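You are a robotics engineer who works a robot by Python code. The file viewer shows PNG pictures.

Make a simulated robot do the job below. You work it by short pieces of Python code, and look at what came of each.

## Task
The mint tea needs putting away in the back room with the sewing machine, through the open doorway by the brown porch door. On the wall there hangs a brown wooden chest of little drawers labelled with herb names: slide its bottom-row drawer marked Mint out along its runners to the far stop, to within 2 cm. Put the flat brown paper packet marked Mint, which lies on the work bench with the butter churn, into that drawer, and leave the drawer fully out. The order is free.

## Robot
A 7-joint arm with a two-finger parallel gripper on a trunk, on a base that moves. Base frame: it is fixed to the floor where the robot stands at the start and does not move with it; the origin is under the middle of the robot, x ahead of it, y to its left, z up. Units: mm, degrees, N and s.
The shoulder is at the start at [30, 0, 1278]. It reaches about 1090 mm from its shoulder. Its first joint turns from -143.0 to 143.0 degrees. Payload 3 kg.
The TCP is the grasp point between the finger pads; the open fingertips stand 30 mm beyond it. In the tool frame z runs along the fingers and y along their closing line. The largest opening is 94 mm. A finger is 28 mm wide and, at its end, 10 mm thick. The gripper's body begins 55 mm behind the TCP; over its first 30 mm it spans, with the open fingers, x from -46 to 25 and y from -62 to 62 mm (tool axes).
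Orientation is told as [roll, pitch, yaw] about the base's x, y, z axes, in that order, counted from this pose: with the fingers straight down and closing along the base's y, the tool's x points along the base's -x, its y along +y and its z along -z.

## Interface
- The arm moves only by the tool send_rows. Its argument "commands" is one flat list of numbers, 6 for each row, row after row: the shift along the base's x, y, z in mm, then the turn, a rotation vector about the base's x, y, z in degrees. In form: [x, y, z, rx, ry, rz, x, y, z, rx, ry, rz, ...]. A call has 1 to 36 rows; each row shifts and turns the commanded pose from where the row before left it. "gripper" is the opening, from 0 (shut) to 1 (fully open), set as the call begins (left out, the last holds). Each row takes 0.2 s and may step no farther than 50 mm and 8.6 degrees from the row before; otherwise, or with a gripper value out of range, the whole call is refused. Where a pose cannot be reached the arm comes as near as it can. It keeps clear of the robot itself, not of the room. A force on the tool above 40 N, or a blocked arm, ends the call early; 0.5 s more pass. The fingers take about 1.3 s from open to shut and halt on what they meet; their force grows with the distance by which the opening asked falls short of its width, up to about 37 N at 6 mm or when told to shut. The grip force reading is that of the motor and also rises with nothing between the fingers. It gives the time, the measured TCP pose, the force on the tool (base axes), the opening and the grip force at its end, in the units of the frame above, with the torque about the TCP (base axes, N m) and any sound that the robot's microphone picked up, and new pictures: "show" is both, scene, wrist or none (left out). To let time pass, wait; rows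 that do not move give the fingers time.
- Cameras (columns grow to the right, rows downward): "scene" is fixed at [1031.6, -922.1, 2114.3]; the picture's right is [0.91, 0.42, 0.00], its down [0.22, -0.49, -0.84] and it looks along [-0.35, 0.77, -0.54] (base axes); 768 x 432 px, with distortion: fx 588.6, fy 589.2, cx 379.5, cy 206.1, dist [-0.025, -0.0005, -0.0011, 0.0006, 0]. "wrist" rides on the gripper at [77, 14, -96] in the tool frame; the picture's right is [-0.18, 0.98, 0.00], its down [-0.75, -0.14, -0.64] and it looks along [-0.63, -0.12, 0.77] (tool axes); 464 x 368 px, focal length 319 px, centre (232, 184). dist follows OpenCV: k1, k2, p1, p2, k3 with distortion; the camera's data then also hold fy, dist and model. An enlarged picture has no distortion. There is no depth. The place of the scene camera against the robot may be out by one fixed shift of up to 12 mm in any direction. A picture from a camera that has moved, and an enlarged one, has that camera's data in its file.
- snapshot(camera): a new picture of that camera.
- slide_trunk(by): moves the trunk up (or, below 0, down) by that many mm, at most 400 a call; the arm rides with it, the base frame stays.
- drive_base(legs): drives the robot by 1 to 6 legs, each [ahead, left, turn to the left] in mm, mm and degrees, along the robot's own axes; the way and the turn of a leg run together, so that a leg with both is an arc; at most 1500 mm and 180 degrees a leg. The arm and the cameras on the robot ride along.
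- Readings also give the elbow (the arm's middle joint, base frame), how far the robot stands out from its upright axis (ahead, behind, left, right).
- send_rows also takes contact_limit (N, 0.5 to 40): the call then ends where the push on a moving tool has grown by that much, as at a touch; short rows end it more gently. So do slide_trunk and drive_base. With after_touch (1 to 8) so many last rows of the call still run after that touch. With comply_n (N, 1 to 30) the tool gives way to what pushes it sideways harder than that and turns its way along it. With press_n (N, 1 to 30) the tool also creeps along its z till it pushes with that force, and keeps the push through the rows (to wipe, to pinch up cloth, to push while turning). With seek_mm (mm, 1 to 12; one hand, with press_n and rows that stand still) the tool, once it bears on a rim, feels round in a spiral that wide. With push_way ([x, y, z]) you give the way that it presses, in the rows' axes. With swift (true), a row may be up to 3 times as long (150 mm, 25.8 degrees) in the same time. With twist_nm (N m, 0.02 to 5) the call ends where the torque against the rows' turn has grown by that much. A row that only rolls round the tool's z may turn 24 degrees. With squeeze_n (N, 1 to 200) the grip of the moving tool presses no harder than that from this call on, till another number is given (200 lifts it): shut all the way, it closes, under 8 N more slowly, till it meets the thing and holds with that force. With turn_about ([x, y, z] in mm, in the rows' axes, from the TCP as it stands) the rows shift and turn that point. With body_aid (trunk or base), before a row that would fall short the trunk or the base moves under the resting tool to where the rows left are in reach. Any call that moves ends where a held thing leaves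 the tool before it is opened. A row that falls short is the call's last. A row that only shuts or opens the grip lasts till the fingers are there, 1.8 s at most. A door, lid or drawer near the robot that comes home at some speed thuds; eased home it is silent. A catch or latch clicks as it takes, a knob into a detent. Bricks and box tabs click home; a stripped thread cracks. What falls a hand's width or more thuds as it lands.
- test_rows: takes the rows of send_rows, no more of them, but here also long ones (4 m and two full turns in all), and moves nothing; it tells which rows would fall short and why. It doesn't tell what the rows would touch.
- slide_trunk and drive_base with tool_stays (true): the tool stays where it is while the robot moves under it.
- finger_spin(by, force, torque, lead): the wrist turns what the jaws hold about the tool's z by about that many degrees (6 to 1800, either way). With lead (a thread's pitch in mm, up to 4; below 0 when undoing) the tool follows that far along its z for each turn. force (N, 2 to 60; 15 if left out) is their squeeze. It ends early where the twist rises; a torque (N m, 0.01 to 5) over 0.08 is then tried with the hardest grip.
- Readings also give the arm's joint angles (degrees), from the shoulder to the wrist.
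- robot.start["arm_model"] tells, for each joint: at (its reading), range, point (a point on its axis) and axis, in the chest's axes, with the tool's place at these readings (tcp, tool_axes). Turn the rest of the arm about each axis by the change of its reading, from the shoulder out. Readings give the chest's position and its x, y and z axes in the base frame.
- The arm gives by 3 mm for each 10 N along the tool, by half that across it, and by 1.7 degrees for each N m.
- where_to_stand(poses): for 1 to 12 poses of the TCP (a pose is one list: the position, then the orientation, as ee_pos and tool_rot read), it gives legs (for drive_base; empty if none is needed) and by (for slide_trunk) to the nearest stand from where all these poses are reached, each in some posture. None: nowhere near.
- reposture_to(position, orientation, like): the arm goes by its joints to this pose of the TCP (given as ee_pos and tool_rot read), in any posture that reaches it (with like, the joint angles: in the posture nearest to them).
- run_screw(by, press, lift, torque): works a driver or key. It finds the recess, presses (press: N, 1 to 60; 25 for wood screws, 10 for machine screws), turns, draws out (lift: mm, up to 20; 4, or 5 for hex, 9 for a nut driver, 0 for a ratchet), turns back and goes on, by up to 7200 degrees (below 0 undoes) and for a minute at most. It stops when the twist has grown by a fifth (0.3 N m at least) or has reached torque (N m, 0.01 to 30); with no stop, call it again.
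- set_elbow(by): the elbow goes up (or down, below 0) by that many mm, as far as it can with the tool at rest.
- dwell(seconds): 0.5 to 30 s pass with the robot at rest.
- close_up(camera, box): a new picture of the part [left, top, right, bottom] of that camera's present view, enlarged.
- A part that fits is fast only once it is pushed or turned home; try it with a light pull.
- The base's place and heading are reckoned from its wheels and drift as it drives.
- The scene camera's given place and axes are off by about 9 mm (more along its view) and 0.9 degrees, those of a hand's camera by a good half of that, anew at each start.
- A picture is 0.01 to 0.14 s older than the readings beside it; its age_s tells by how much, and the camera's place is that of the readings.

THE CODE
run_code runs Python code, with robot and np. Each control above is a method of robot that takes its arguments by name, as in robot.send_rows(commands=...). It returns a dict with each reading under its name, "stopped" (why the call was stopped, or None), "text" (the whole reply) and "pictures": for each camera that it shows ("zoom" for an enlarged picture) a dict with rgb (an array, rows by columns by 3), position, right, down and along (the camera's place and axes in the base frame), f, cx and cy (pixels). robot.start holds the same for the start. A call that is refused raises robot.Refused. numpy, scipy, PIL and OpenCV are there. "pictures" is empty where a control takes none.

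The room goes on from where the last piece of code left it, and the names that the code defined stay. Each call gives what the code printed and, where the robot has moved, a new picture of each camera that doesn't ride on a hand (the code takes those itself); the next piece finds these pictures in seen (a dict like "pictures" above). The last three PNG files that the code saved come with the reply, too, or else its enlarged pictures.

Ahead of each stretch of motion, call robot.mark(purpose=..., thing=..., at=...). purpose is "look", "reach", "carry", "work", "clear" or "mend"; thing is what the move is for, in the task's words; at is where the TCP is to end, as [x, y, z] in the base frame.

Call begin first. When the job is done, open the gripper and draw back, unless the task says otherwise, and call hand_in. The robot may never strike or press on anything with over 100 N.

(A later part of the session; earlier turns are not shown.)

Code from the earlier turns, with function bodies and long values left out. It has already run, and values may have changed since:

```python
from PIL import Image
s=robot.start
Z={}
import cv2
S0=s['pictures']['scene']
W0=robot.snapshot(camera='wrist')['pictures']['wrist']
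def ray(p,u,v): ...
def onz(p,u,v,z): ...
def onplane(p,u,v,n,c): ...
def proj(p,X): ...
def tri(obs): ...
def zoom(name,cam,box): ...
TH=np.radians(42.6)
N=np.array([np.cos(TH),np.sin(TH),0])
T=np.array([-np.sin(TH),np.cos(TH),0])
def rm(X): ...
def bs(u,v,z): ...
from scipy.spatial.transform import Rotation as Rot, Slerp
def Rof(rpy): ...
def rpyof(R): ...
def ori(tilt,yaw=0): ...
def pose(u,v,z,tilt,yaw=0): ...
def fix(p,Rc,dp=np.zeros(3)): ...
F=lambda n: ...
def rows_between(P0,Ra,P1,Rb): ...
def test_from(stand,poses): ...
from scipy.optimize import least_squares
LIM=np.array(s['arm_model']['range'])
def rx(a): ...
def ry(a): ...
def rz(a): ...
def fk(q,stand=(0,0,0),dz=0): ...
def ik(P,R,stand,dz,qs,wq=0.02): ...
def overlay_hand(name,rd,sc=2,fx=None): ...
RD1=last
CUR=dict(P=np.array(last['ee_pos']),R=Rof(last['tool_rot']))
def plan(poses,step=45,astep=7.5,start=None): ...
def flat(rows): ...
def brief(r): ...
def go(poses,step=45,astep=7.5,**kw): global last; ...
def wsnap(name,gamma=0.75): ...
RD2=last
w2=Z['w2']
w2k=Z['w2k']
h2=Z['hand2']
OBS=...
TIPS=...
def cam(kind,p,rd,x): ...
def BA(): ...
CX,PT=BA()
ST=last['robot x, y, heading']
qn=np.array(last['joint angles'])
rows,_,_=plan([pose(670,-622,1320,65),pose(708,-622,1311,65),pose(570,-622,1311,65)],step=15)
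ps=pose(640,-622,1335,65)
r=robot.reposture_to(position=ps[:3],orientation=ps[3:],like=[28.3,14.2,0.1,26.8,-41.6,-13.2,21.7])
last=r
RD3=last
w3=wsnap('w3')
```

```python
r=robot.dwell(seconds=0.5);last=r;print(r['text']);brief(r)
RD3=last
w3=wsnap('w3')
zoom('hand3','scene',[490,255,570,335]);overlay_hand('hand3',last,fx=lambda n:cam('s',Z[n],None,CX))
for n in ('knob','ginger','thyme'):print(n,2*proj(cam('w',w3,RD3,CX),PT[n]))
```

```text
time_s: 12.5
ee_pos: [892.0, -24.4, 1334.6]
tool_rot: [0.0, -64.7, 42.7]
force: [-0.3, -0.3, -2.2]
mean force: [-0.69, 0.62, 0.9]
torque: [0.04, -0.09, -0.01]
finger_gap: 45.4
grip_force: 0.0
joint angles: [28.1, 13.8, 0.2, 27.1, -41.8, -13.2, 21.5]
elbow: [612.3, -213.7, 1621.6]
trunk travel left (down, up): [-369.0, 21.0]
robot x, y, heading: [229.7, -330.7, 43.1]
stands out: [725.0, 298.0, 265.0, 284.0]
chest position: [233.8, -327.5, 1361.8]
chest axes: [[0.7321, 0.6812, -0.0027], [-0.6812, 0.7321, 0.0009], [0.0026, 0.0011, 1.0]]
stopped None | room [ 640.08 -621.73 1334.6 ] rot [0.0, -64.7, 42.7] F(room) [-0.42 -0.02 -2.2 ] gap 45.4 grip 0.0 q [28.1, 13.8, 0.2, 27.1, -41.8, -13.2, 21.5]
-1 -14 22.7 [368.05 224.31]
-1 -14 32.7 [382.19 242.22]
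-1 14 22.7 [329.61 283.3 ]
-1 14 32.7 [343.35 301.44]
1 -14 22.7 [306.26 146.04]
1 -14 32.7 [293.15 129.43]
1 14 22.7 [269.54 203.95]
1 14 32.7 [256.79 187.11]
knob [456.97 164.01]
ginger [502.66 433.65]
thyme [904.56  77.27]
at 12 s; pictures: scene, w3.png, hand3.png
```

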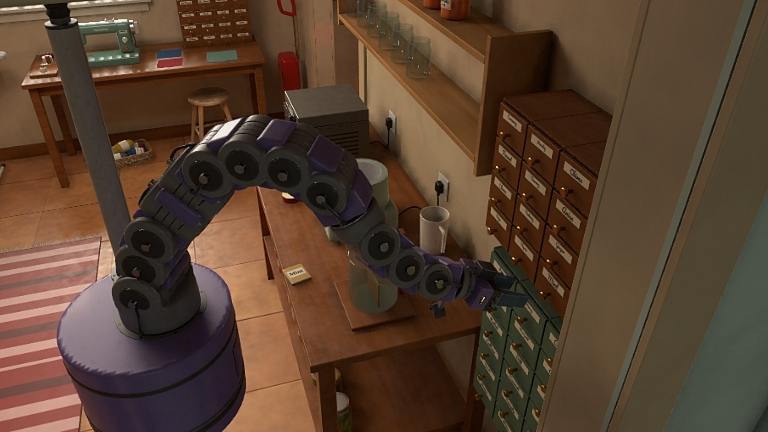

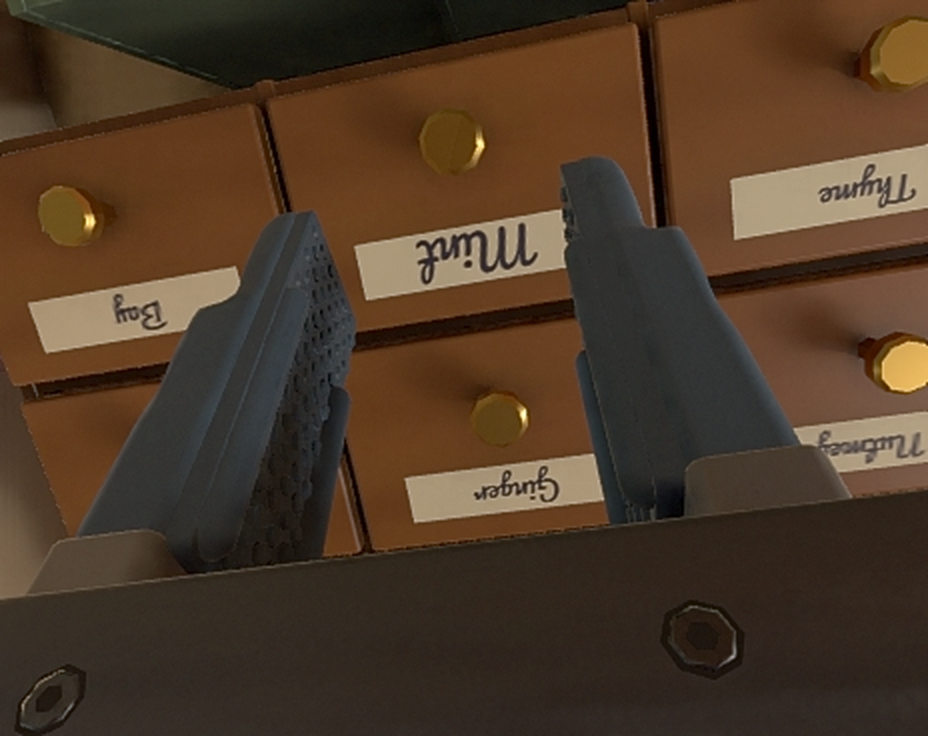

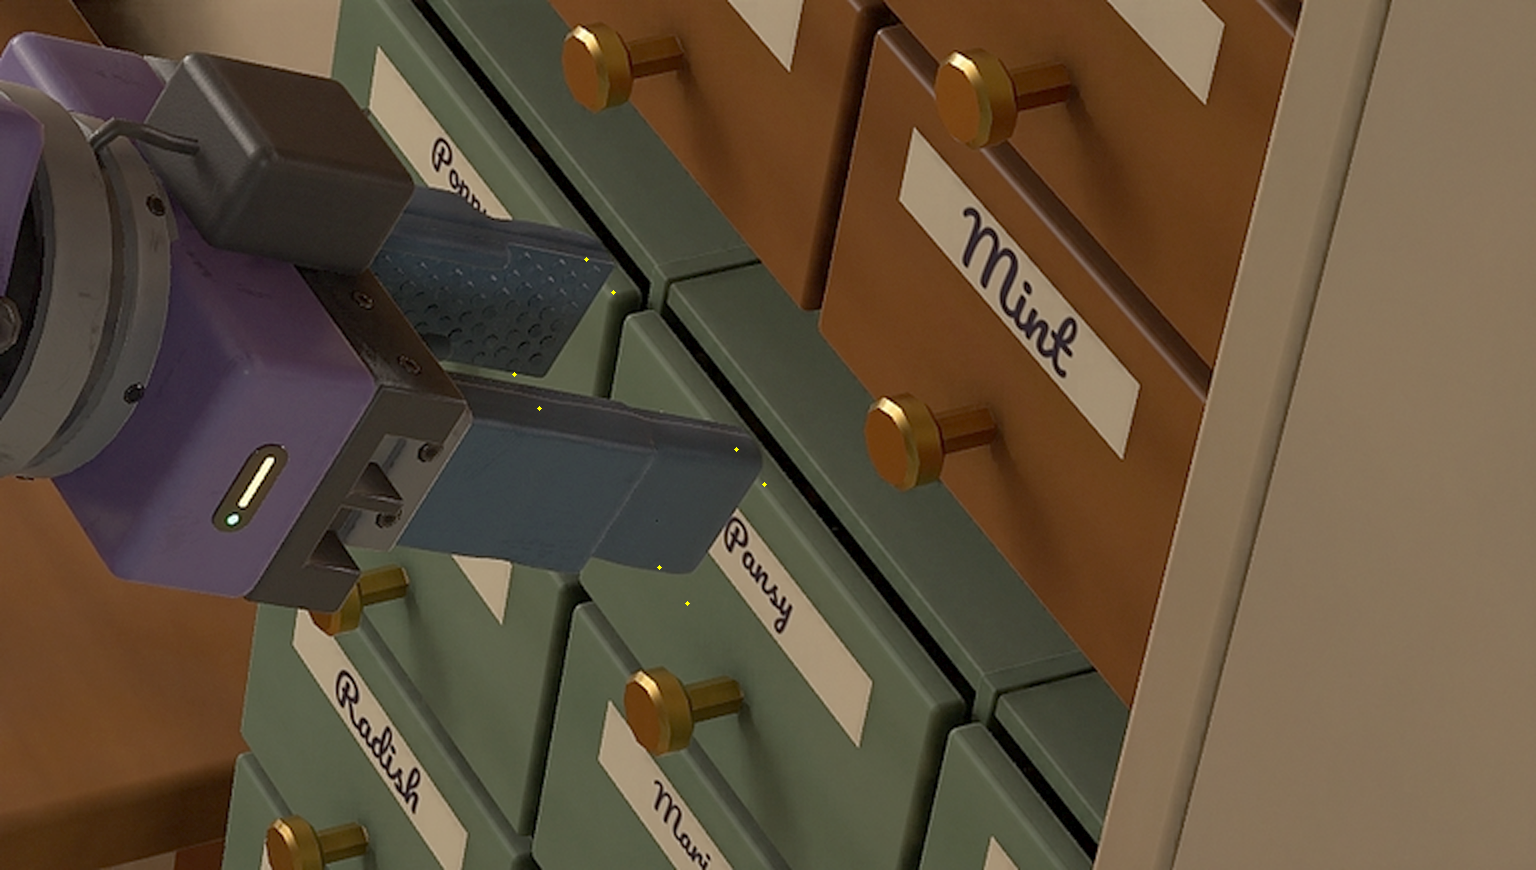

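```python
w3b=robot.snapshot(camera='wrist')['pictures']['wrist'];print(w3b['position'],w3['position'],w3b['along']-w3['along'])
g=lambda p:cv2.cvtColor(p['rgb'],cv2.COLOR_RGB2GRAY).astype(np.float32)
print('shift',cv2.phaseCorrelate(g(w3)[20:160,170:275],g(w3b)[20:160,170:275]))
h3=Z['hand3'];h3b=robot.close_up(camera='scene',box=[490,255,570,335])['pictures']['zoom']
print('shift',cv2.phaseCorrelate(g(h3)[50:290,50:230],g(h3b)[50:290,50:230]))
for n in OBS: OBS[n]=[o for o in OBS[n] if o[2] is not RD2]
OBS['knob'].append(('w',w3,RD3,451/2,142/2));OBS['ginger'].append(('w',w3,RD3,498/2,420/2));OBS['thyme'].append(('w',w3,RD3,906/2,52/2))
OBS['labTR'].append(('w',w3,RD3,366/2,301/2));OBS['labBR'].append(('w',w3,RD3,353/2,245/2))
TIPS=[t for t in TIPS if not(t[0]=='s' and t[2] is RD2)]+[('s',h3,RD3,-14,1,614/2,264/2),('s',h3,RD3,14,1,543/2,379/2)]
def BA():
    names=list(OBS);al=np.array([-0.63,-0.12,0.77])
    def f(x):
        a=x[9:12]@al;b=x[3:6]@S0['along']
        res=[x[0:3]/0.6,(x[3:6]-b*S0['along'])/8,[b/15],x[6:9]/0.35,(x[9:12]-a*al)/3,[a/10],[(x[12]-29)/1.5]]
        def add(c,u,v,X,sig):
            o,d=ray(c,u,v);res.append(np.cross(X-o,d)/sig)
        for i,n in enumerate(names):
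            for k,p,rd,u,v in OBS[n]: add(cam(k,p,rd,x),u,v,x[13+3*i:16+3*i],2.5 if rd is RD1 else 0.8)
        for k,p,rd,tx,sd,u,v in TIPS:
            add(cam(k,p,rd,x),u,v,np.array(rd['ee_pos'])+Rof(rd['tool_rot'])@np.array([tx,sd*rd['finger_gap']/2,x[12]]),2.5 if (rd is RD1 and k=='s') else 0.8)
        return np.concatenate(res)
    x0=np.r_[np.zeros(12),29,np.concatenate([tri([(o[1],o[3],o[4]) for o in OBS[n]])[0] for n in names])]
    q=least_squares(f,x0);print('cam',q.x[:13],'rms',np.sqrt(np.mean(q.fun**2)),'max',abs(q.fun).max())
    PT={n:q.x[13+3*i:16+3*i] for i,n in enumerate(names)}
    for n in names:print(n,rm(PT[n]))
    return q.x[:13],PT
CX,PT=BA()
cs=cam('s',Z['chest_top'],None,CX)
print(rm(onz(cs,105,97,1625)),rm(onz(cs,441,364,1625)),rm(onz(cs,470,47,1625)))
```

```text
[ 794.5  -93.7 1306. ] [ 794.5  -93.7 1306. ] [0. 0. 0.]
shift ((-0.010105926008805, 0.0174097573871137), 0.9966430668968232)
shift ((0.0005920386850277737, 0.01615741672944182), 0.9903495397832659)
cam [ -0.96  -0.05  -0.22  -1.17  -2.48  -0.18  -0.17   0.06   0.26 -14.
  -0.98  13.62  29.78] rms 0.414201186011531 max 1.94275437549877
knob [ 723.52 -622.5  1295.4 ]
ginger [ 725.04 -622.37 1377.4 ]
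thyme [ 724.61 -504.33 1294.59]
labTL [ 745.81 -583.69 1336.14]
labBL [ 745.39 -583.72 1318.89]
labTR [ 745.33 -661.04 1336.79]
labBR [ 745.14 -661.06 1318.61]
pansy [ 721.45 -564.07 1171.35]
pansyTL [ 744.8  -520.72 1210.49]
pansyTR [ 743.53 -605.87 1211.97]
[ 733.17 -368.48 1625.  ] [ 731.94 -599.83 1625.  ] [ 893.52 -370.9  1625.  ]
at 12 s; pictures: 055_zoom.png
```

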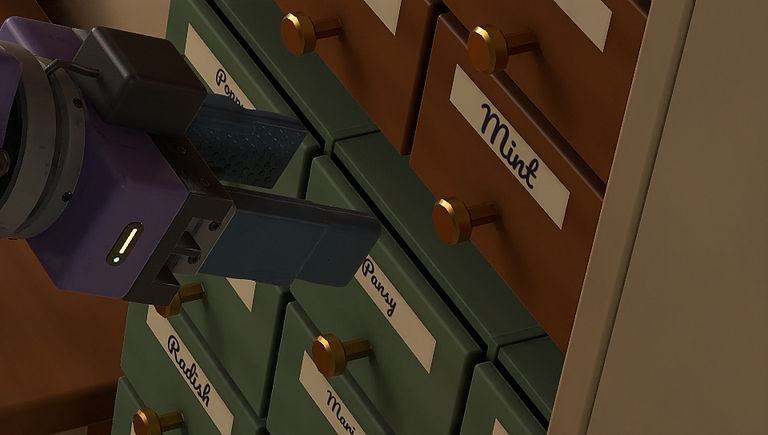

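```python
gp=pose(708,-622.5,1303,65,-0.3)
robot.mark(purpose='reach',thing='knob of the drawer marked Mint',at=gp[:3])
r=go([gp],step=16)
```

```text
stopped None | room [ 709.23 -623.37 1303.1 ] rot [0.4, -65.0, 42.0] F(room) [-0.31  0.69  0.7 ] gap 45.4 grip 0.0 q [24.1, 17.7, 0.8, 22.6, -42.5, -11.2, 25.6]
at 14 s; pictures: scene
```

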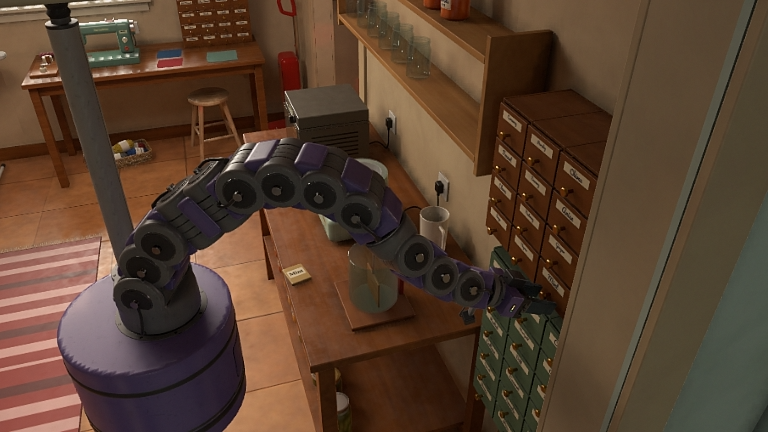

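```python
w4=wsnap('w4');RD4=last
zoom('hand4','scene',[510,255,590,335]);overlay_hand('hand4',last,fx=lambda n:cam('s',Z[n],None,CX))
print(2*proj(cam('w',w4,RD4,CX),PT['knob']))
```

```text
-1 -14 22.7 [416.43 235.68]
-1 -14 32.7 [431.2  253.28]
-1 14 22.7 [377.95 292.79]
-1 14 32.7 [392.33 310.6 ]
1 -14 22.7 [351.77 158.64]
1 -14 32.7 [338.04 142.28]
1 14 22.7 [315.   214.78]
1 14 32.7 [301.62 198.2 ]
[454.27 295.6 ]
at 14 s; pictures: w4.png, hand4.png
```

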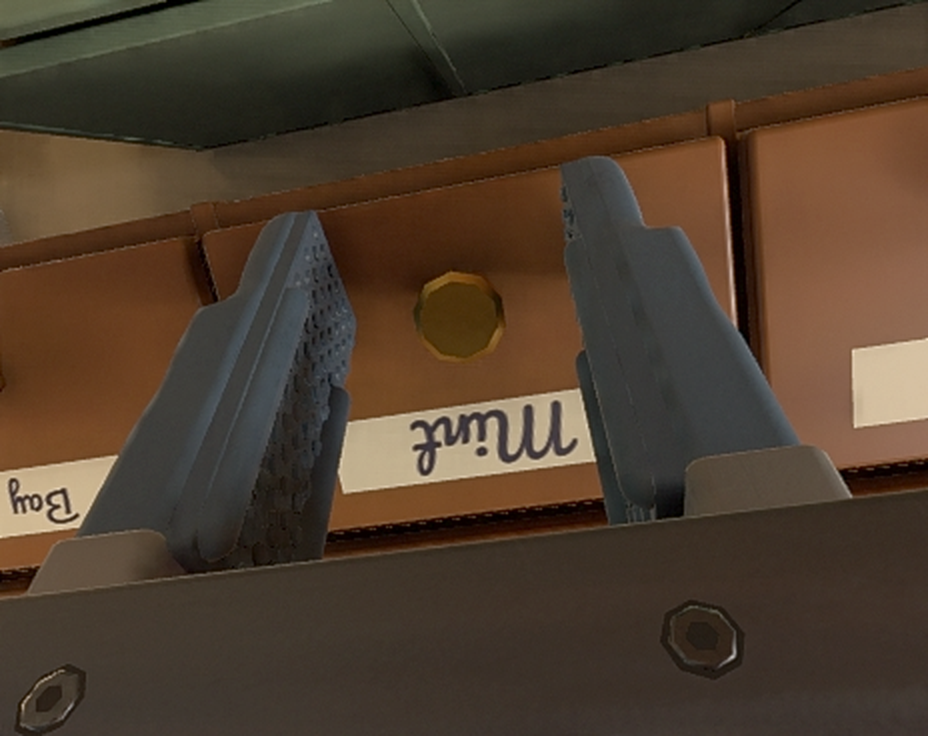

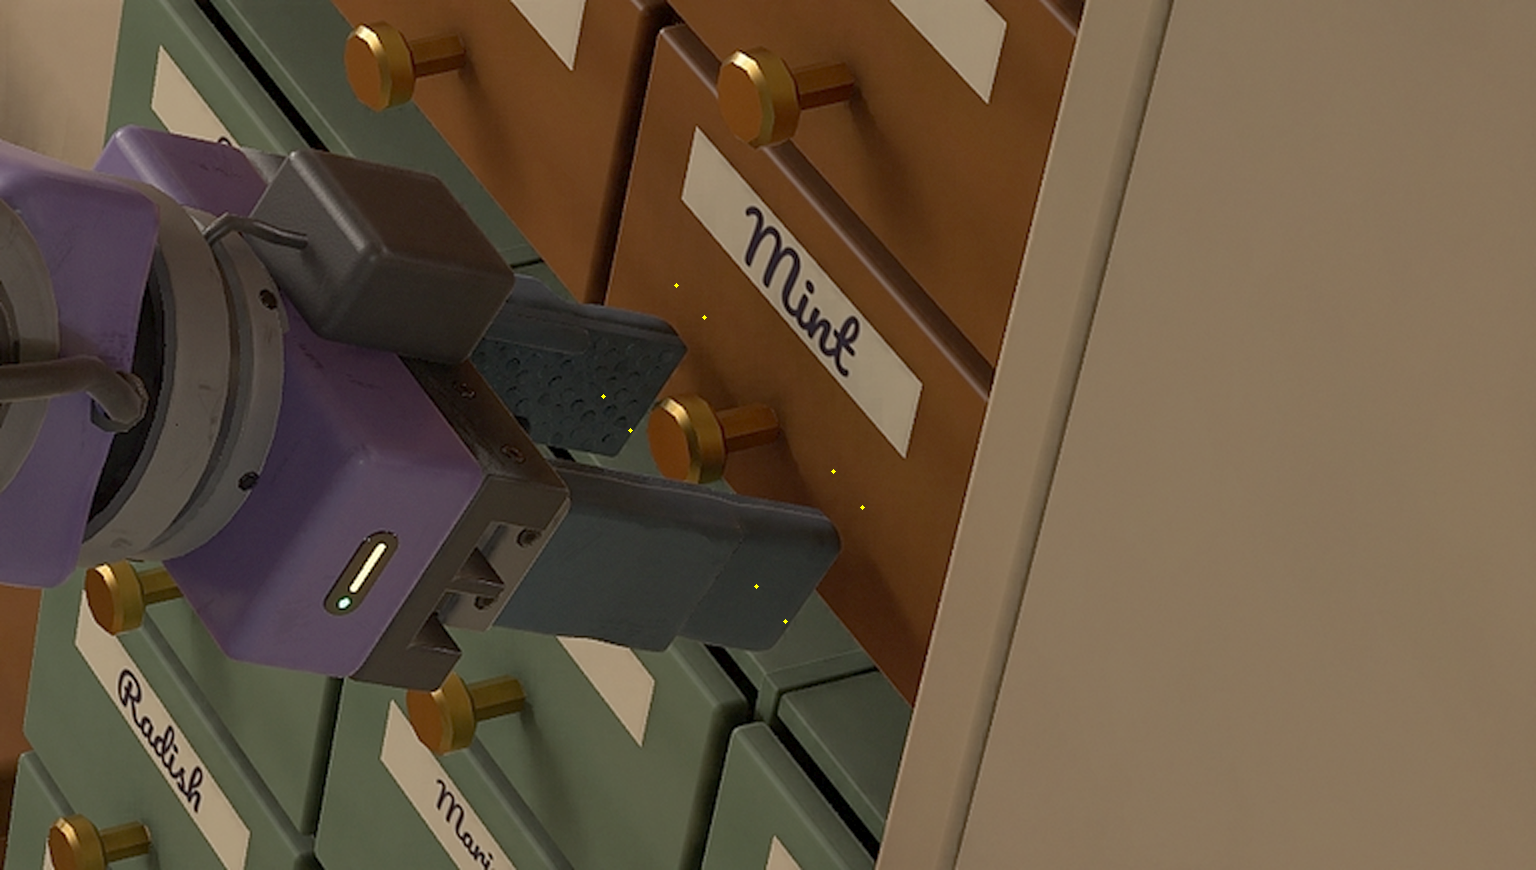

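```python
robot.mark(purpose='reach',thing='knob of the drawer marked Mint',at=gp[:3])
r=robot.send_rows(commands=[0]*6,gripper=0);last=r;brief(r)
assert 12<r['finger_gap']<22
PG=np.array(r['ee_pos'])
a=TH-np.radians(0.3);OUT=-np.array([np.cos(a),np.sin(a),0])
rows=[list(OUT*d)+[0,0,0] for d in [15]*6+[3]*20]
print(robot.test_rows(commands=flat(rows))['text'])
robot.mark(purpose='work',thing='drawer marked Mint',at=[float(x) for x in PG+OUT*125])
r=robot.send_rows(commands=flat(rows),contact_limit=9,comply_n=4);last=r;print(r['text']);brief(r)
print('pulled',(np.array(r['ee_pos'])-PG)@OUT)
```

```text
stopped None | room [ 709.61 -622.5  1301.9 ] rot [0.5, -64.9, 42.0] F(room) [0.08 1.56 0.5 ] gap 17.6 grip 36.9 q [24.1, 17.7, 0.8, 22.5, -43.0, -11.2, 26.1]
every row is in reach
time_s: 21.8
ee_pos: [851.4, -62.3, 1301.8]
tool_rot: [1.0, -64.8, 41.8]
force: [1.9, 3.0, -0.3]
torque: [0.01, 0.14, 0.2]
finger_gap: 17.5
grip_force: 36.8
joint angles: [32.6, 13.2, -0.6, 30.5, -38.8, -16.9, 13.7]
elbow: [605.9, -239.3, 1616.4]
joints allow a turn about the tool's z of: [210.0, -230.0]
trunk travel left (down, up): [-369.0, 21.0]
robot x, y, heading: [229.8, -330.7, 43.1]
stands out: [669.0, 297.0, 265.0, 282.0]
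chest position: [234.5, -327.3, 1361.7]
chest axes: [[0.7325, 0.6808, -0.0033], [-0.6808, 0.7325, 0.001], [0.0032, 0.0015, 1.0]]
stopped in row 21: the force on the tool changed by as much as was asked; the commanded pose now lies on the row's line, as far along as the tool got
stopped stopped in row 21: the force on the tool changed by as much as was asked; the commanded pose now lies on the row's line, as far along as the tool got | room [ 584.54 -622.15 1301.8 ] rot [1.0, -64.8, 41.8] F(room) [ 3.43  0.92 -0.3 ] gap 17.5 grip 36.8 q [32.6, 13.2, -0.6, 30.5, -38.8, -16.9, 13.7]
pulled 125.0702062067506
at 22 s; pictures: scene
```

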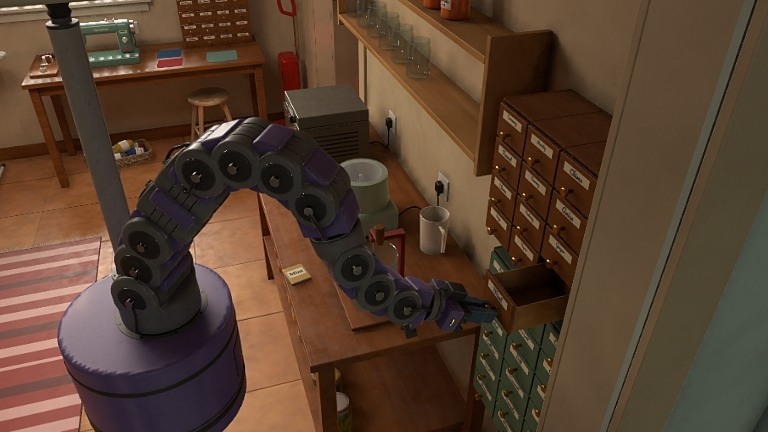

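```python
RD5=last
w5=wsnap('w5')
zoom('hand5','scene',[470,255,580,340]);overlay_hand('hand5',last,fx=lambda n:cam('s',Z[n],None,CX))
p=zoom('packet2','scene',[275,258,320,290]);Image.fromarray(p['rgb']).resize((1536,870),Image.LANCZOS).save('packet2.png')
print(w5['position'],np.array(last['ee_pos'])+Rof(last['tool_rot'])@[77,14,-96])
print(w4['position'],np.array(RD4['ee_pos'])+Rof(RD4['tool_rot'])@[77,14,-96])
print(w3['position'],np.array(RD3['ee_pos'])+Rof(RD3['tool_rot'])@[77,14,-96])
```

```text
-1 -14 8.75 [240.29 268.68]
-1 -14 18.75 [252.47 285.88]
-1 14 8.75 [206.12 322.72]
-1 14 18.75 [217.95 340.11]
1 -14 8.75 [219.37 239.15]
1 -14 18.75 [207.64 222.58]
1 14 8.75 [185.79 292.83]
1 14 18.75 [174.38 276.06]
[ 754.9 -133.5 1274.2] [ 753.84 -133.   1273.1 ]
[ 844.6  -48.  1272.7] [ 846.18  -48.94 1273.93]
[ 794.5  -93.7 1306. ] [ 794.54  -95.29 1306.01]
at 22 s; pictures: w5.png, hand5.png, packet2.png
```

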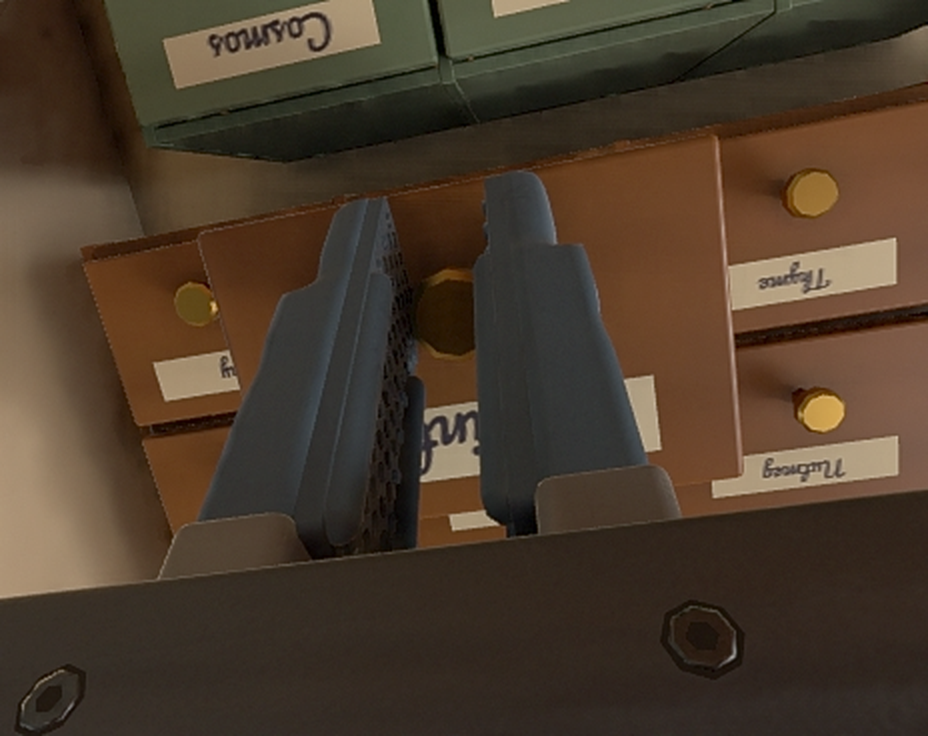

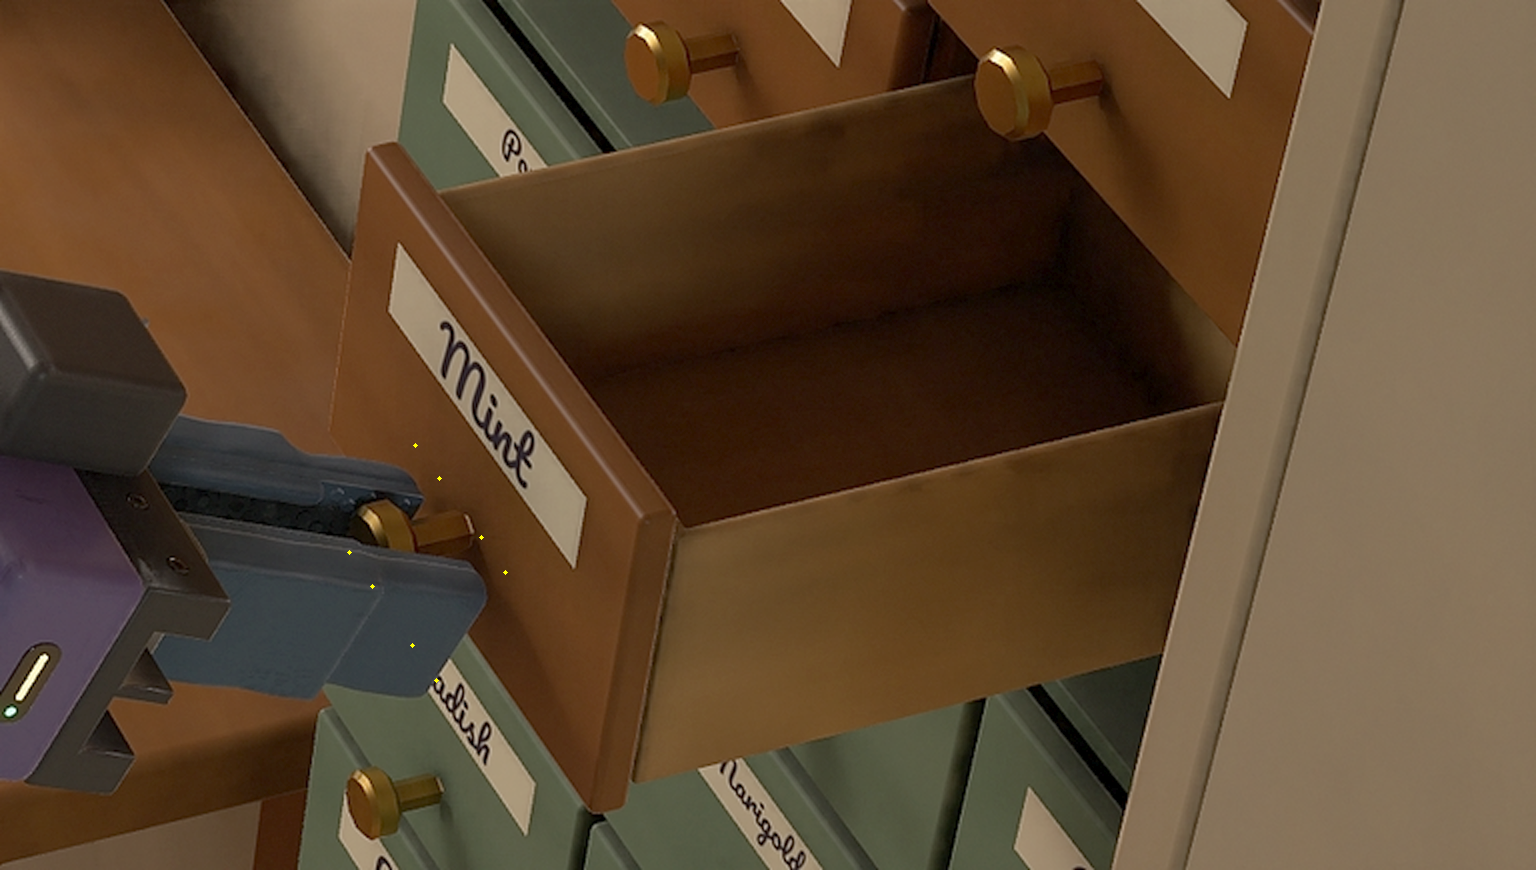

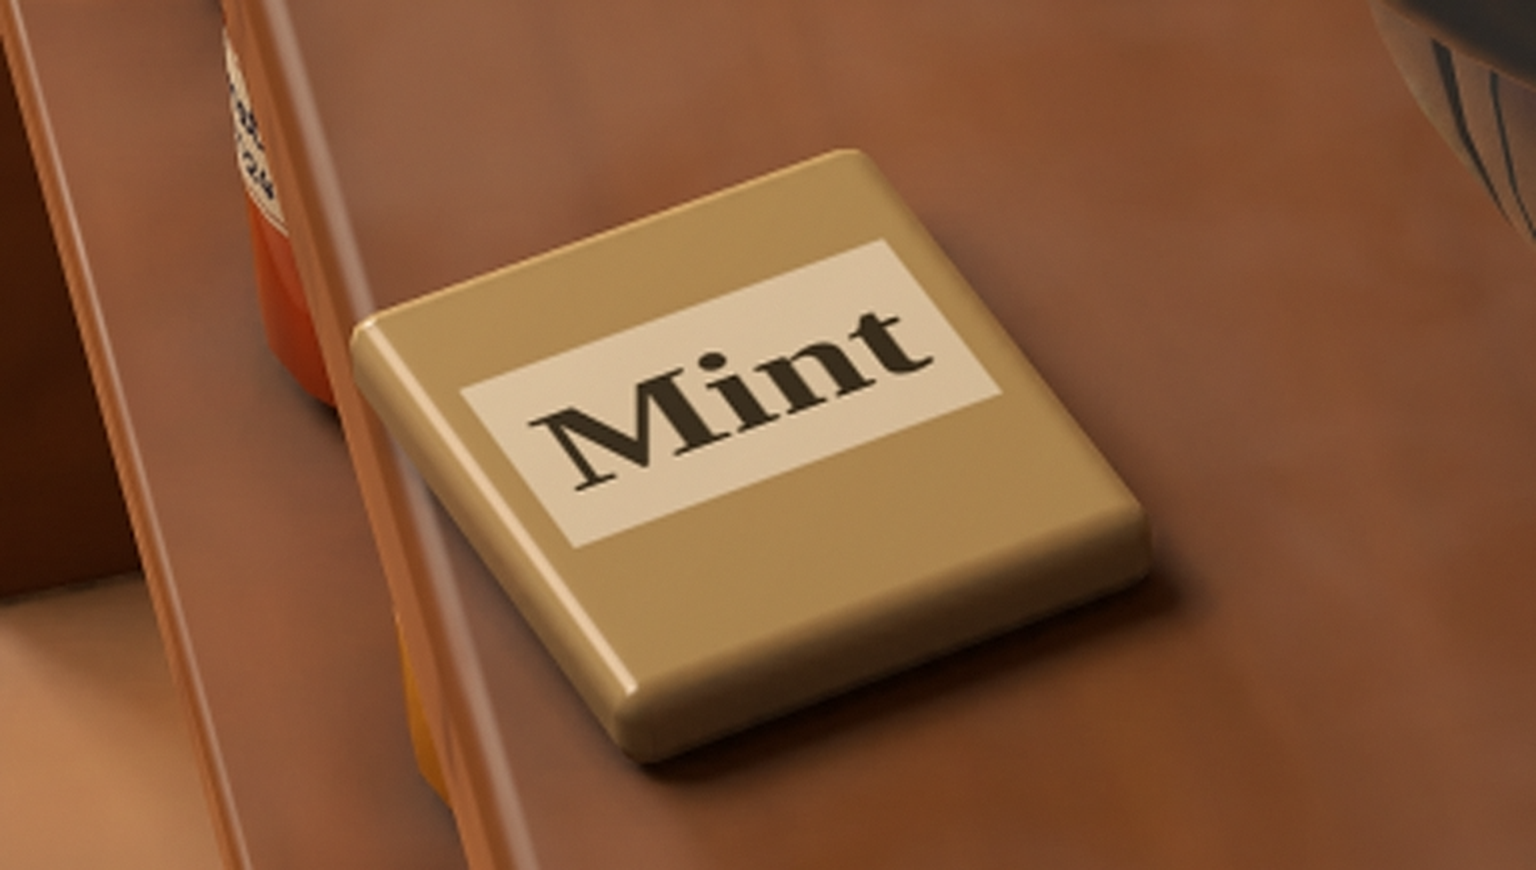

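```python
h4=Z['hand4'];h5=Z['hand5']
for n in OBS: OBS[n]=[o for o in OBS[n] if o[2] is not RD3]
OBS['knob']+=[('w',w4,RD4,460/2,318/2),('w',w2k,RD2,452/2,295/2)]
OBS['ginger']+=[('w',w2,RD2,517/2,406/2)]
OBS['thyme']+=[('w',w5,RD5,814/2,192/2),('w',w2,RD2,883/2,67/2)]
OBS['labTR']+=[('w',w4,RD4,342/2,493/2),('w',w2k,RD2,264/2,642/2)]
OBS['o_labTL']=[('s',h5,None,399/2,242/2),('w',w5,RD5,661/2,448/2)]
OBS['o_labBL']=[('s',h5,None,388/2,310/2),('w',w5,RD5,654/2,375/2)]
TIPS=[t for t in TIPS if t[2] is not RD3]+[('s',h2,RD2,-14,1,766/2,337/2),('s',h4,RD4,-14,1,688/2,349/2),('s',h4,RD4,14,1,615/2,459/2),('s',h5,RD5,-14,1,425/2,499/2),('s',Z['hand'],s,-14,1,975/2,604/2)]
CX,PT=BA()
c5=cam('s',h5,None,CX);uf=rm(PT['o_labTL'])[0]
for n,q in dict(TL=(366,150),BL=(330,428),TR=(640,519),BR=(590,814)).items(): print(n,rm(onplane(c5,q[0]/2,q[1]/2,N,uf)))
for n,q in dict(sideTop=(682,533),sideBot=(637,782),backTR=(678,513)).items(): print(n,rm(onplane(c5,q[0]/2,q[1]/2,N,uf+8)))
zt=rm(onplane(c5,682/2,533/2,N,uf+8))[2]
for n,q in dict(r1=(1222,405),r1in=(1222,400),l0=(440,190),l1=(974,75),l1in=(976,80)).items(): print(n,rm(onz(c5,q[0]/2,q[1]/2,zt)))
vl=rm(onz(c5,976/2,80/2,zt))[1]
print('floor',rm(onplane(c5,1060/2,280/2,T,vl)),rm(onplane(c5,590/2,383/2,T,vl)))
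cp=cam('s',Z['packet2'],None,CX)
for z in (860,875,890):
    P=[onz(cp,a/2,b_/2,z) for a,b_ in [(345,325),(858,142),(1155,505),(622,708)]]
    Lb=[onz(cp,a/2,b_/2,z) for a,b_ in [(459,390),(883,238),(1003,393),(575,548)]]
    d=rm(Lb[1]-Lb[0]+Lb[2]-Lb[3])
    print(z,rm(np.mean(P,0)),np.round([np.linalg.norm(P[i]-P[(i+1)%4]) for i in range(4)],1),np.degrees(np.arctan2(d[1],d[0])))
c0=cam('s',S0,None,CX)
print('churn plate',[rm(onz(c0,a/2,b_/2,875)) for a,b_ in [(668,565),(704,657),(830,629)]])
print('churn top',rm(onplane(c0,760/2,452/2,T,-130)),'mixer',rm(onz(c0,662/2,484/2,860)),rm(onz(c0,795/2,455/2,860)),'spool',rm(onz(c0,583/2,398/2,860)))
```

```text
cam [ -0.61  -0.25   0.02   1.23  -6.6    1.55  -0.17  -0.45   0.21 -12.65
  -0.71  12.04  28.74] rms 0.4803126085463548 max 1.7330801680142227
knob [ 725.52 -622.12 1301.43]
ginger [ 726.09 -621.96 1384.09]
thyme [ 726.17 -503.51 1300.78]
labTL [ 747.32 -583.04 1342.49]
labBL [ 746.96 -583.1  1325.29]
labTR [ 746.52 -661.13 1343.55]
labBR [ 746.98 -660.54 1324.94]
pansy [ 723.47 -563.8  1178.16]
pansyTL [ 746.24 -520.6  1217.76]
pansyTR [ 745.66 -605.36 1218.56]
o_labTL [ 621.33 -584.82 1343.75]
o_labBL [ 621.   -584.64 1325.93]
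TL [ 621.33 -567.09 1354.06]
BL [ 621.33 -566.82 1280.14]
TR [ 621.33 -679.   1354.05]
BR [ 621.33 -678.72 1277.86]
sideTop [ 629.33 -681.22 1350.24]
sideBot [ 629.33 -680.53 1285.63]
backTR [ 629.33 -678.95 1353.21]
r1 [ 744.01 -681.49 1350.24]
r1in [ 744.8  -680.27 1350.24]
l0 [ 632.14 -578.78 1350.24]
l1 [ 752.26 -579.49 1350.24]
l1in [ 751.79 -581.04 1350.24]
floor [ 782.65 -581.04 1288.95] [ 672.11 -581.04 1290.54]
860 [333.2  138.23 860.  ] [69.3 82.8 70.8 83.7] 13.059973927761092
875 [330.79 120.07 875.  ] [68.4 81.8 70.  82.7] 13.059973927761002
890 [328.39 101.9  890.  ] [67.6 80.8 69.1 81.7] 13.059973927760954
churn plate [array([436.14,  38.02, 875.  ]), array([ 435.76, -177.15,  875.  ]), array([ 631.72, -179.19,  875.  ])]
churn top [ 537.14 -130.   1187.6 ] mixer [483.72 271.86 860.  ] [738.69 283.11 860.  ] spool [403.28 596.75 860.  ]
at 22 s; pictures: none, as the robot has not moved
```

```python
def toolcam(p,rd):
    c=cam('w',p,rd,CX);R=Rof(rd['tool_rot']);q=dict(c)
    # use nominal mount, so that noise of the readings drops out
    Rn=np.array([p['right'],p['down'],p['along']]).T
    Rt=Rof(s['tool_rot']).T@np.array([W0['right'],W0['down'],W0['along']]).T
    Rc=Rot.from_rotvec(np.radians(CX[6:9])).as_matrix()@Rt
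    q.update(right=Rc[:,0],down=Rc[:,1],along=Rc[:,2],position=np.array([77,14,-96])+CX[9:12]);return q
tc=toolcam(w4,RD4)
for x in (14,11,15.5):
  print('x',x)
  for n,q in dict(tipin=(561,164),tipout=(612,160),pre=(644,226),step=(681,228),mid=(716,296),mid2=(745,345),base=(797,445),brk=(826,452),Ltipout=(275,217),Lpre=(238,294),Lstep=(197,311),Lmid=(155,400),Lbase=(77,535)).items():
    X=onplane(tc,q[0]/2,q[1]/2,[1,0,0],x);print('  ',n,X,round(abs(X[1])-22.7,1))
p=zoom('wf','wrist',[70,70,360,300]);Image.fromarray((255*(p['rgb']/255.)**0.7).astype(np.uint8)).resize((1392,1104),Image.LANCZOS).save('wf.png')
p=zoom('sf','scene',[455,290,510,330]);Image.fromarray((255*(p['rgb']/255.)**0.6).astype(np.uint8)).resize((1536,870),Image.LANCZOS).save('sf.png')
```

```text
x 14
   tipin [14.   22.34 30.68] -0.4
   tipout [14.   31.31 28.41] 8.6
   pre [14.   31.62  3.26] 8.9
   step [14.   36.48  0.9 ] 13.8
   mid [ 14.    36.24 -16.88] 13.5
   mid2 [ 14.    36.49 -26.92] 13.8
   base [ 14.    36.26 -42.31] 13.6
   brk [ 14.    38.38 -43.57] 15.7
   Ltipout [ 14.   -33.66  30.36] 11.0
   Lpre [ 14.   -33.69   3.41] 11.0
   Lstep [ 14.   -39.82   0.26] 17.1
   Lmid [ 14.   -38.76 -20.84] 16.1
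   Lbase [ 14.   -39.51 -42.33] 16.8
x 11
   tipin [11.   22.88 37.51] 0.2
   tipout [11.   32.38 35.1 ] 9.7
   pre [11.   32.71  8.45] 10.0
   step [11.   37.86  5.95] 15.2
   mid [ 11.    37.6  -12.89] 14.9
   mid2 [ 11.    37.87 -23.52] 15.2
   base [ 11.    37.63 -39.83] 14.9
   brk [ 11.    39.88 -41.16] 17.2
   Ltipout [ 11.   -36.45  37.17] 13.8
   Lpre [ 11.   -36.49   8.62] 13.8
   Lstep [ 11.   -42.98   5.27] 20.3
   Lmid [ 11.   -41.86 -17.08] 19.2
   Lbase [ 11.   -42.66 -39.85] 20.0
x 15.5
   tipin [15.5  22.07 27.26] -0.6
   tipout [15.5  30.77 25.06] 8.1
   pre [15.5  31.07  0.66] 8.4
   step [15.5  35.79 -1.63] 13.1
   mid [ 15.5   35.55 -18.88] 12.9
   mid2 [ 15.5   35.8  -28.62] 13.1
   base [ 15.5   35.58 -43.55] 12.9
   brk [ 15.5   37.63 -44.77] 14.9
   Ltipout [ 15.5  -32.26  26.95] 9.6
   Lpre [ 15.5  -32.29   0.81] 9.6
   Lstep [ 15.5  -38.23  -2.25] 15.5
   Lmid [ 15.5  -37.21 -22.72] 14.5
   Lbase [ 15.5  -37.94 -43.57] 15.2
at 22 s; pictures: wf.png, sf.png
```

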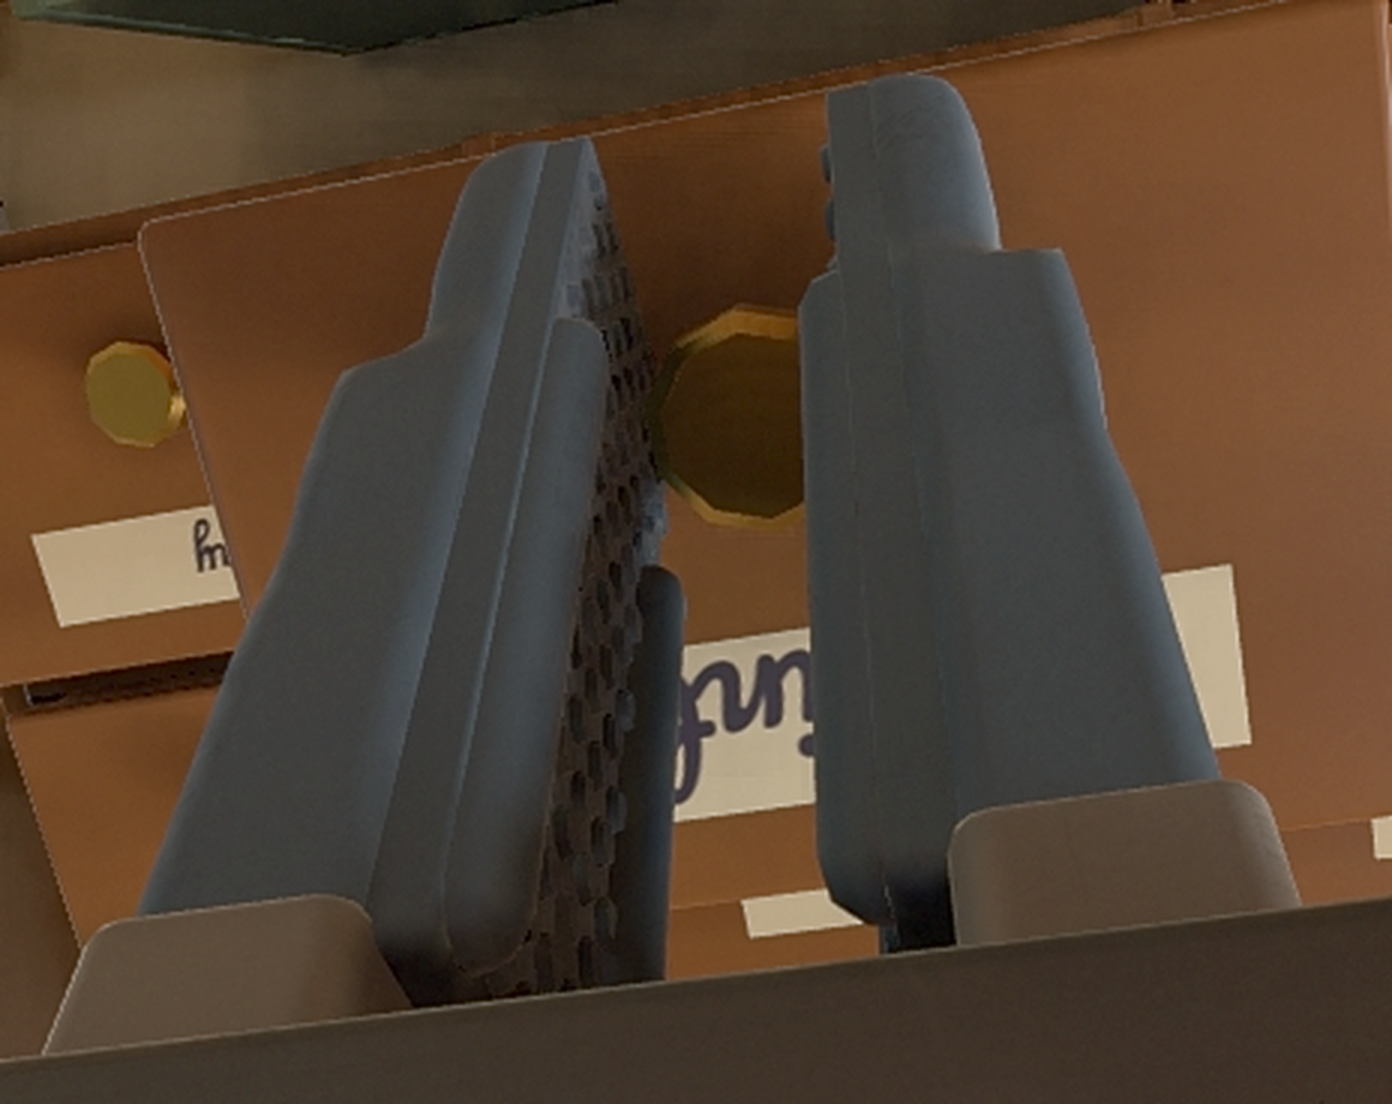

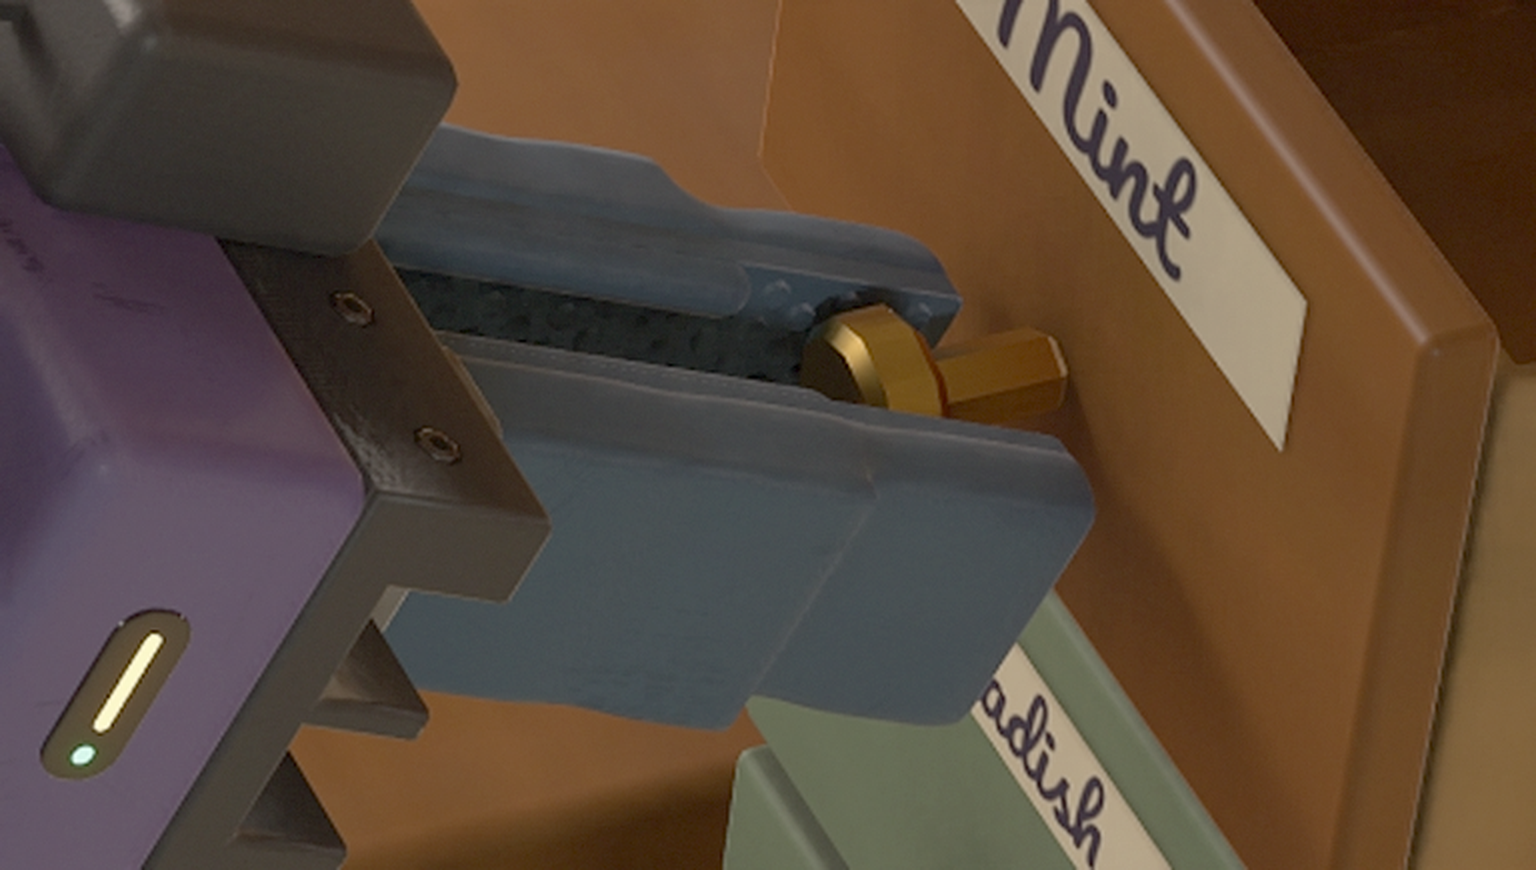

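```python
CUR.update(P=np.array(last['ee_pos']),R=Rof(last['tool_rot']))
def test_poses(poses):
    P,R=CUR['P'],CUR['R'];c=[]
    for p in poses:
        c+=rows_between(P,R,p[:3],Rof(p[3:]));P,R=np.array(p[:3]),Rof(p[3:])
    return robot.test_rows(commands=flat(c))['text']
way1=[pose(555,-620,1312,62,0),pose(535,-480,1335,52,22),pose(480,-200,1330,42,62),pose(355,30,1250,38,100),pose(338,75,1000,38,103)]
way2=[pose(340,85,894,38,103),pose(340,80,1000,38,103),pose(360,20,1270,34,90),pose(490,-230,1400,24,45),pose(570,-560,1445,12,5),pose(610,-622,1440,8,0),pose(660,-622,1348,8,0)]
print(test_poses(way1+way2))
def sim(poses,q,start=None,j3w=0.0,every=2):
    rows,PP,RR=plan(poses,start=start);out=[]
    for i,(P,R) in enumerate(zip(PP[1:],RR[1:])):
        qs=q.copy()
        def f(x):
            p,Rr,_=fk(x,ST)
            return np.r_[p-P,np.degrees(Rot.from_matrix(Rr@R.T).as_rotvec())*5,0.02*(x-qs),j3w*x[2]]
        z=least_squares(f,np.clip(qs,LIM[:,0]+.01,LIM[:,1]-.01),bounds=(LIM[:,0],LIM[:,1]));q=z.x
        pts=np.array([rm(a) for a in fk(q,ST)[2]]);pts=np.vstack([pts,np.linspace(pts[-2],pts[-1],5)])
        dj=min(np.hypot(max(np.hypot(a[0]-534,a[1]+70)-75,0),max(a[2]-1190,0)) for a in pts)
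        if i%every==0 or i==len(rows)-1: print(i,np.round(rm(P)),np.round(q),round(np.linalg.norm(z.fun[:6])),'churn',round(dj))
    return q,dict(P=PP[-1],R=RR[-1])
for j3w in (0,0.03):
    q,st=sim(way1,np.array(last['joint angles']),j3w=j3w,every=3);q,st=sim(way2[:1],q,st,j3w,3);q,st=sim(way2[1:],q,st,j3w,3);print()
```

```text
every row is in reach
0 [ 563. -621. 1309.] [ 33.  13.  -1.  31. -40. -16.  14.] 0 churn 491
3 [ 540. -529. 1332.] [ 28.  10.   0.  32. -62. -13.  26.] 0 churn 410
6 [ 524. -409. 1335.] [ 19.   8.  -3.  32. -73. -13.  37.] 0 churn 301
9 [ 503. -295. 1333.] [  8.   8.  -7.  31. -80. -15.  46.] 0 churn 209
12 [ 476. -187. 1329.] [ -0.   8. -13.  29. -85. -17.  56.] 0 churn 150
15 [ 417.  -72. 1307.] [-12.   9. -16.  29. -83. -18.  56.] 0 churn 124
18 [ 361.   18. 1264.] [-18.  12. -20.  26. -82. -18.  55.] 0 churn 140
21 [ 346.   52. 1194.] [-20.  16. -20.  25. -79. -17.  50.] 0 churn 136
24 [ 339.   72. 1073.] [-18.  22. -21.  22. -73. -14.  40.] 0 churn 103
26 [ 338.   75. 1000.] [-15.  27. -20.  19. -76. -11.  36.] 0 churn 96
0 [338.  77. 982.] [-15.  28. -20.  19. -77. -11.  35.] 0 churn 93
3 [340.  85. 894.] [-19.  34. -13.  15. -90.  -9.  37.] 0 churn 90
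0 [340.  85. 915.] [-18.  32. -15.  16. -87.  -9.  36.] 0 churn 90
3 [ 341.   76. 1042.] [-20.  24. -18.  21. -74. -12.  37.] 0 churn 98
6 [ 348.   53. 1178.] [-24.  16. -18.  25. -78. -15.  51.] 0 churn 134
9 [ 362.   15. 1279.] [-22.  11. -19.  27. -87. -16.  68.] 0 churn 146
12 [ 410.  -71. 1344.] [-13.   7. -21.  27. -95. -18.  89.] 0 churn 161
15 [ 474. -189. 1389.] [   4.    5.  -24.   25. -104.  -20.  106.] 0 churn 208
18 [ 510. -305. 1416.] [  20.    5.  -24.   22. -112.  -22.  119.] 0 churn 278
21 [ 534. -431. 1436.] [  37.    6.  -24.   19. -122.  -24.  132.] 0 churn 377
24 [ 567. -551. 1445.] [  52.   11.  -23.   12. -137.  -27.  152.] 0 churn 481
27 [ 631. -622. 1419.] [  47.   22.  -16.    0. -164.  -34.  169.] 4 churn 536
29 [ 660. -622. 1348.] [  47.   22.  -17.    3. -164.  -30.  168.] 17 churn 510

0 [ 563. -621. 1309.] [ 33.  13.  -0.  31. -40. -16.  14.] 0 churn 491
3 [ 540. -529. 1332.] [ 28.  10.   0.  32. -62. -13.  26.] 0 churn 410
6 [ 524. -409. 1335.] [ 18.   8.  -1.  32. -75. -12.  35.] 0 churn 301
9 [ 503. -295. 1333.] [  6.   8.  -2.  31. -85. -12.  44.] 0 churn 209
12 [ 476. -187. 1329.] [ -5.   9.  -3.  30. -97. -13.  56.] 0 churn 150
15 [ 417.  -72. 1307.] [ -20.   10.   -2.   29. -102.  -12.   55.] 0 churn 124
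18 [ 361.   18. 1264.] [ -30.   13.   -2.   27. -106.  -13.   55.] 0 churn 140
21 [ 346.   52. 1194.] [ -36.   17.    1.   25. -105.  -12.   48.] 0 churn 136
24 [ 339.   72. 1073.] [-40.  23.   2.  23. -93. -11.  32.] 0 churn 103
26 [ 338.   75. 1000.] [-39.  26.   1.  21. -88. -11.  27.] 0 churn 96
0 [338.  77. 982.] [-39.  27.   1.  20. -87. -11.  27.] 0 churn 93
3 [340.  85. 894.] [-38.  33.  -0.  16. -89. -11.  30.] 0 churn 91
0 [340.  85. 915.] [-38.  31.   0.  17. -88. -11.  29.] 0 churn 91
3 [ 341.   76. 1042.] [-38.  24.   0.  22. -87. -11.  30.] 0 churn 98
6 [ 348.   53. 1178.] [-36.  17.  -2.  26. -95. -10.  47.] 0 churn 134
9 [ 362.   15. 1279.] [ -32.   12.   -4.   27. -108.  -11.   69.] 0 churn 146
12 [ 410.  -71. 1344.] [ -23.    8.   -6.   27. -121.  -12.   95.] 0 churn 161
15 [ 474. -189. 1389.] [  -9.    7.   -7.   26. -136.  -14.  116.] 0 churn 208
18 [ 510. -305. 1416.] [   2.    7.   -6.   24. -150.  -16.  132.] 0 churn 278
21 [ 534. -431. 1436.] [  12.    8.   -4.   21. -162.  -20.  144.] 0 churn 377
24 [ 567. -551. 1445.] [  26.   12.   -6.   15. -164.  -24.  154.] 0 churn 481
27 [ 631. -622. 1419.] [  47.   22.  -16.    0. -164.  -34.  169.] 4 churn 536
29 [ 660. -622. 1348.] [  47.   22.  -17.    3. -164.  -30.  168.] 17 churn 510
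at 22 s; pictures: scene
```

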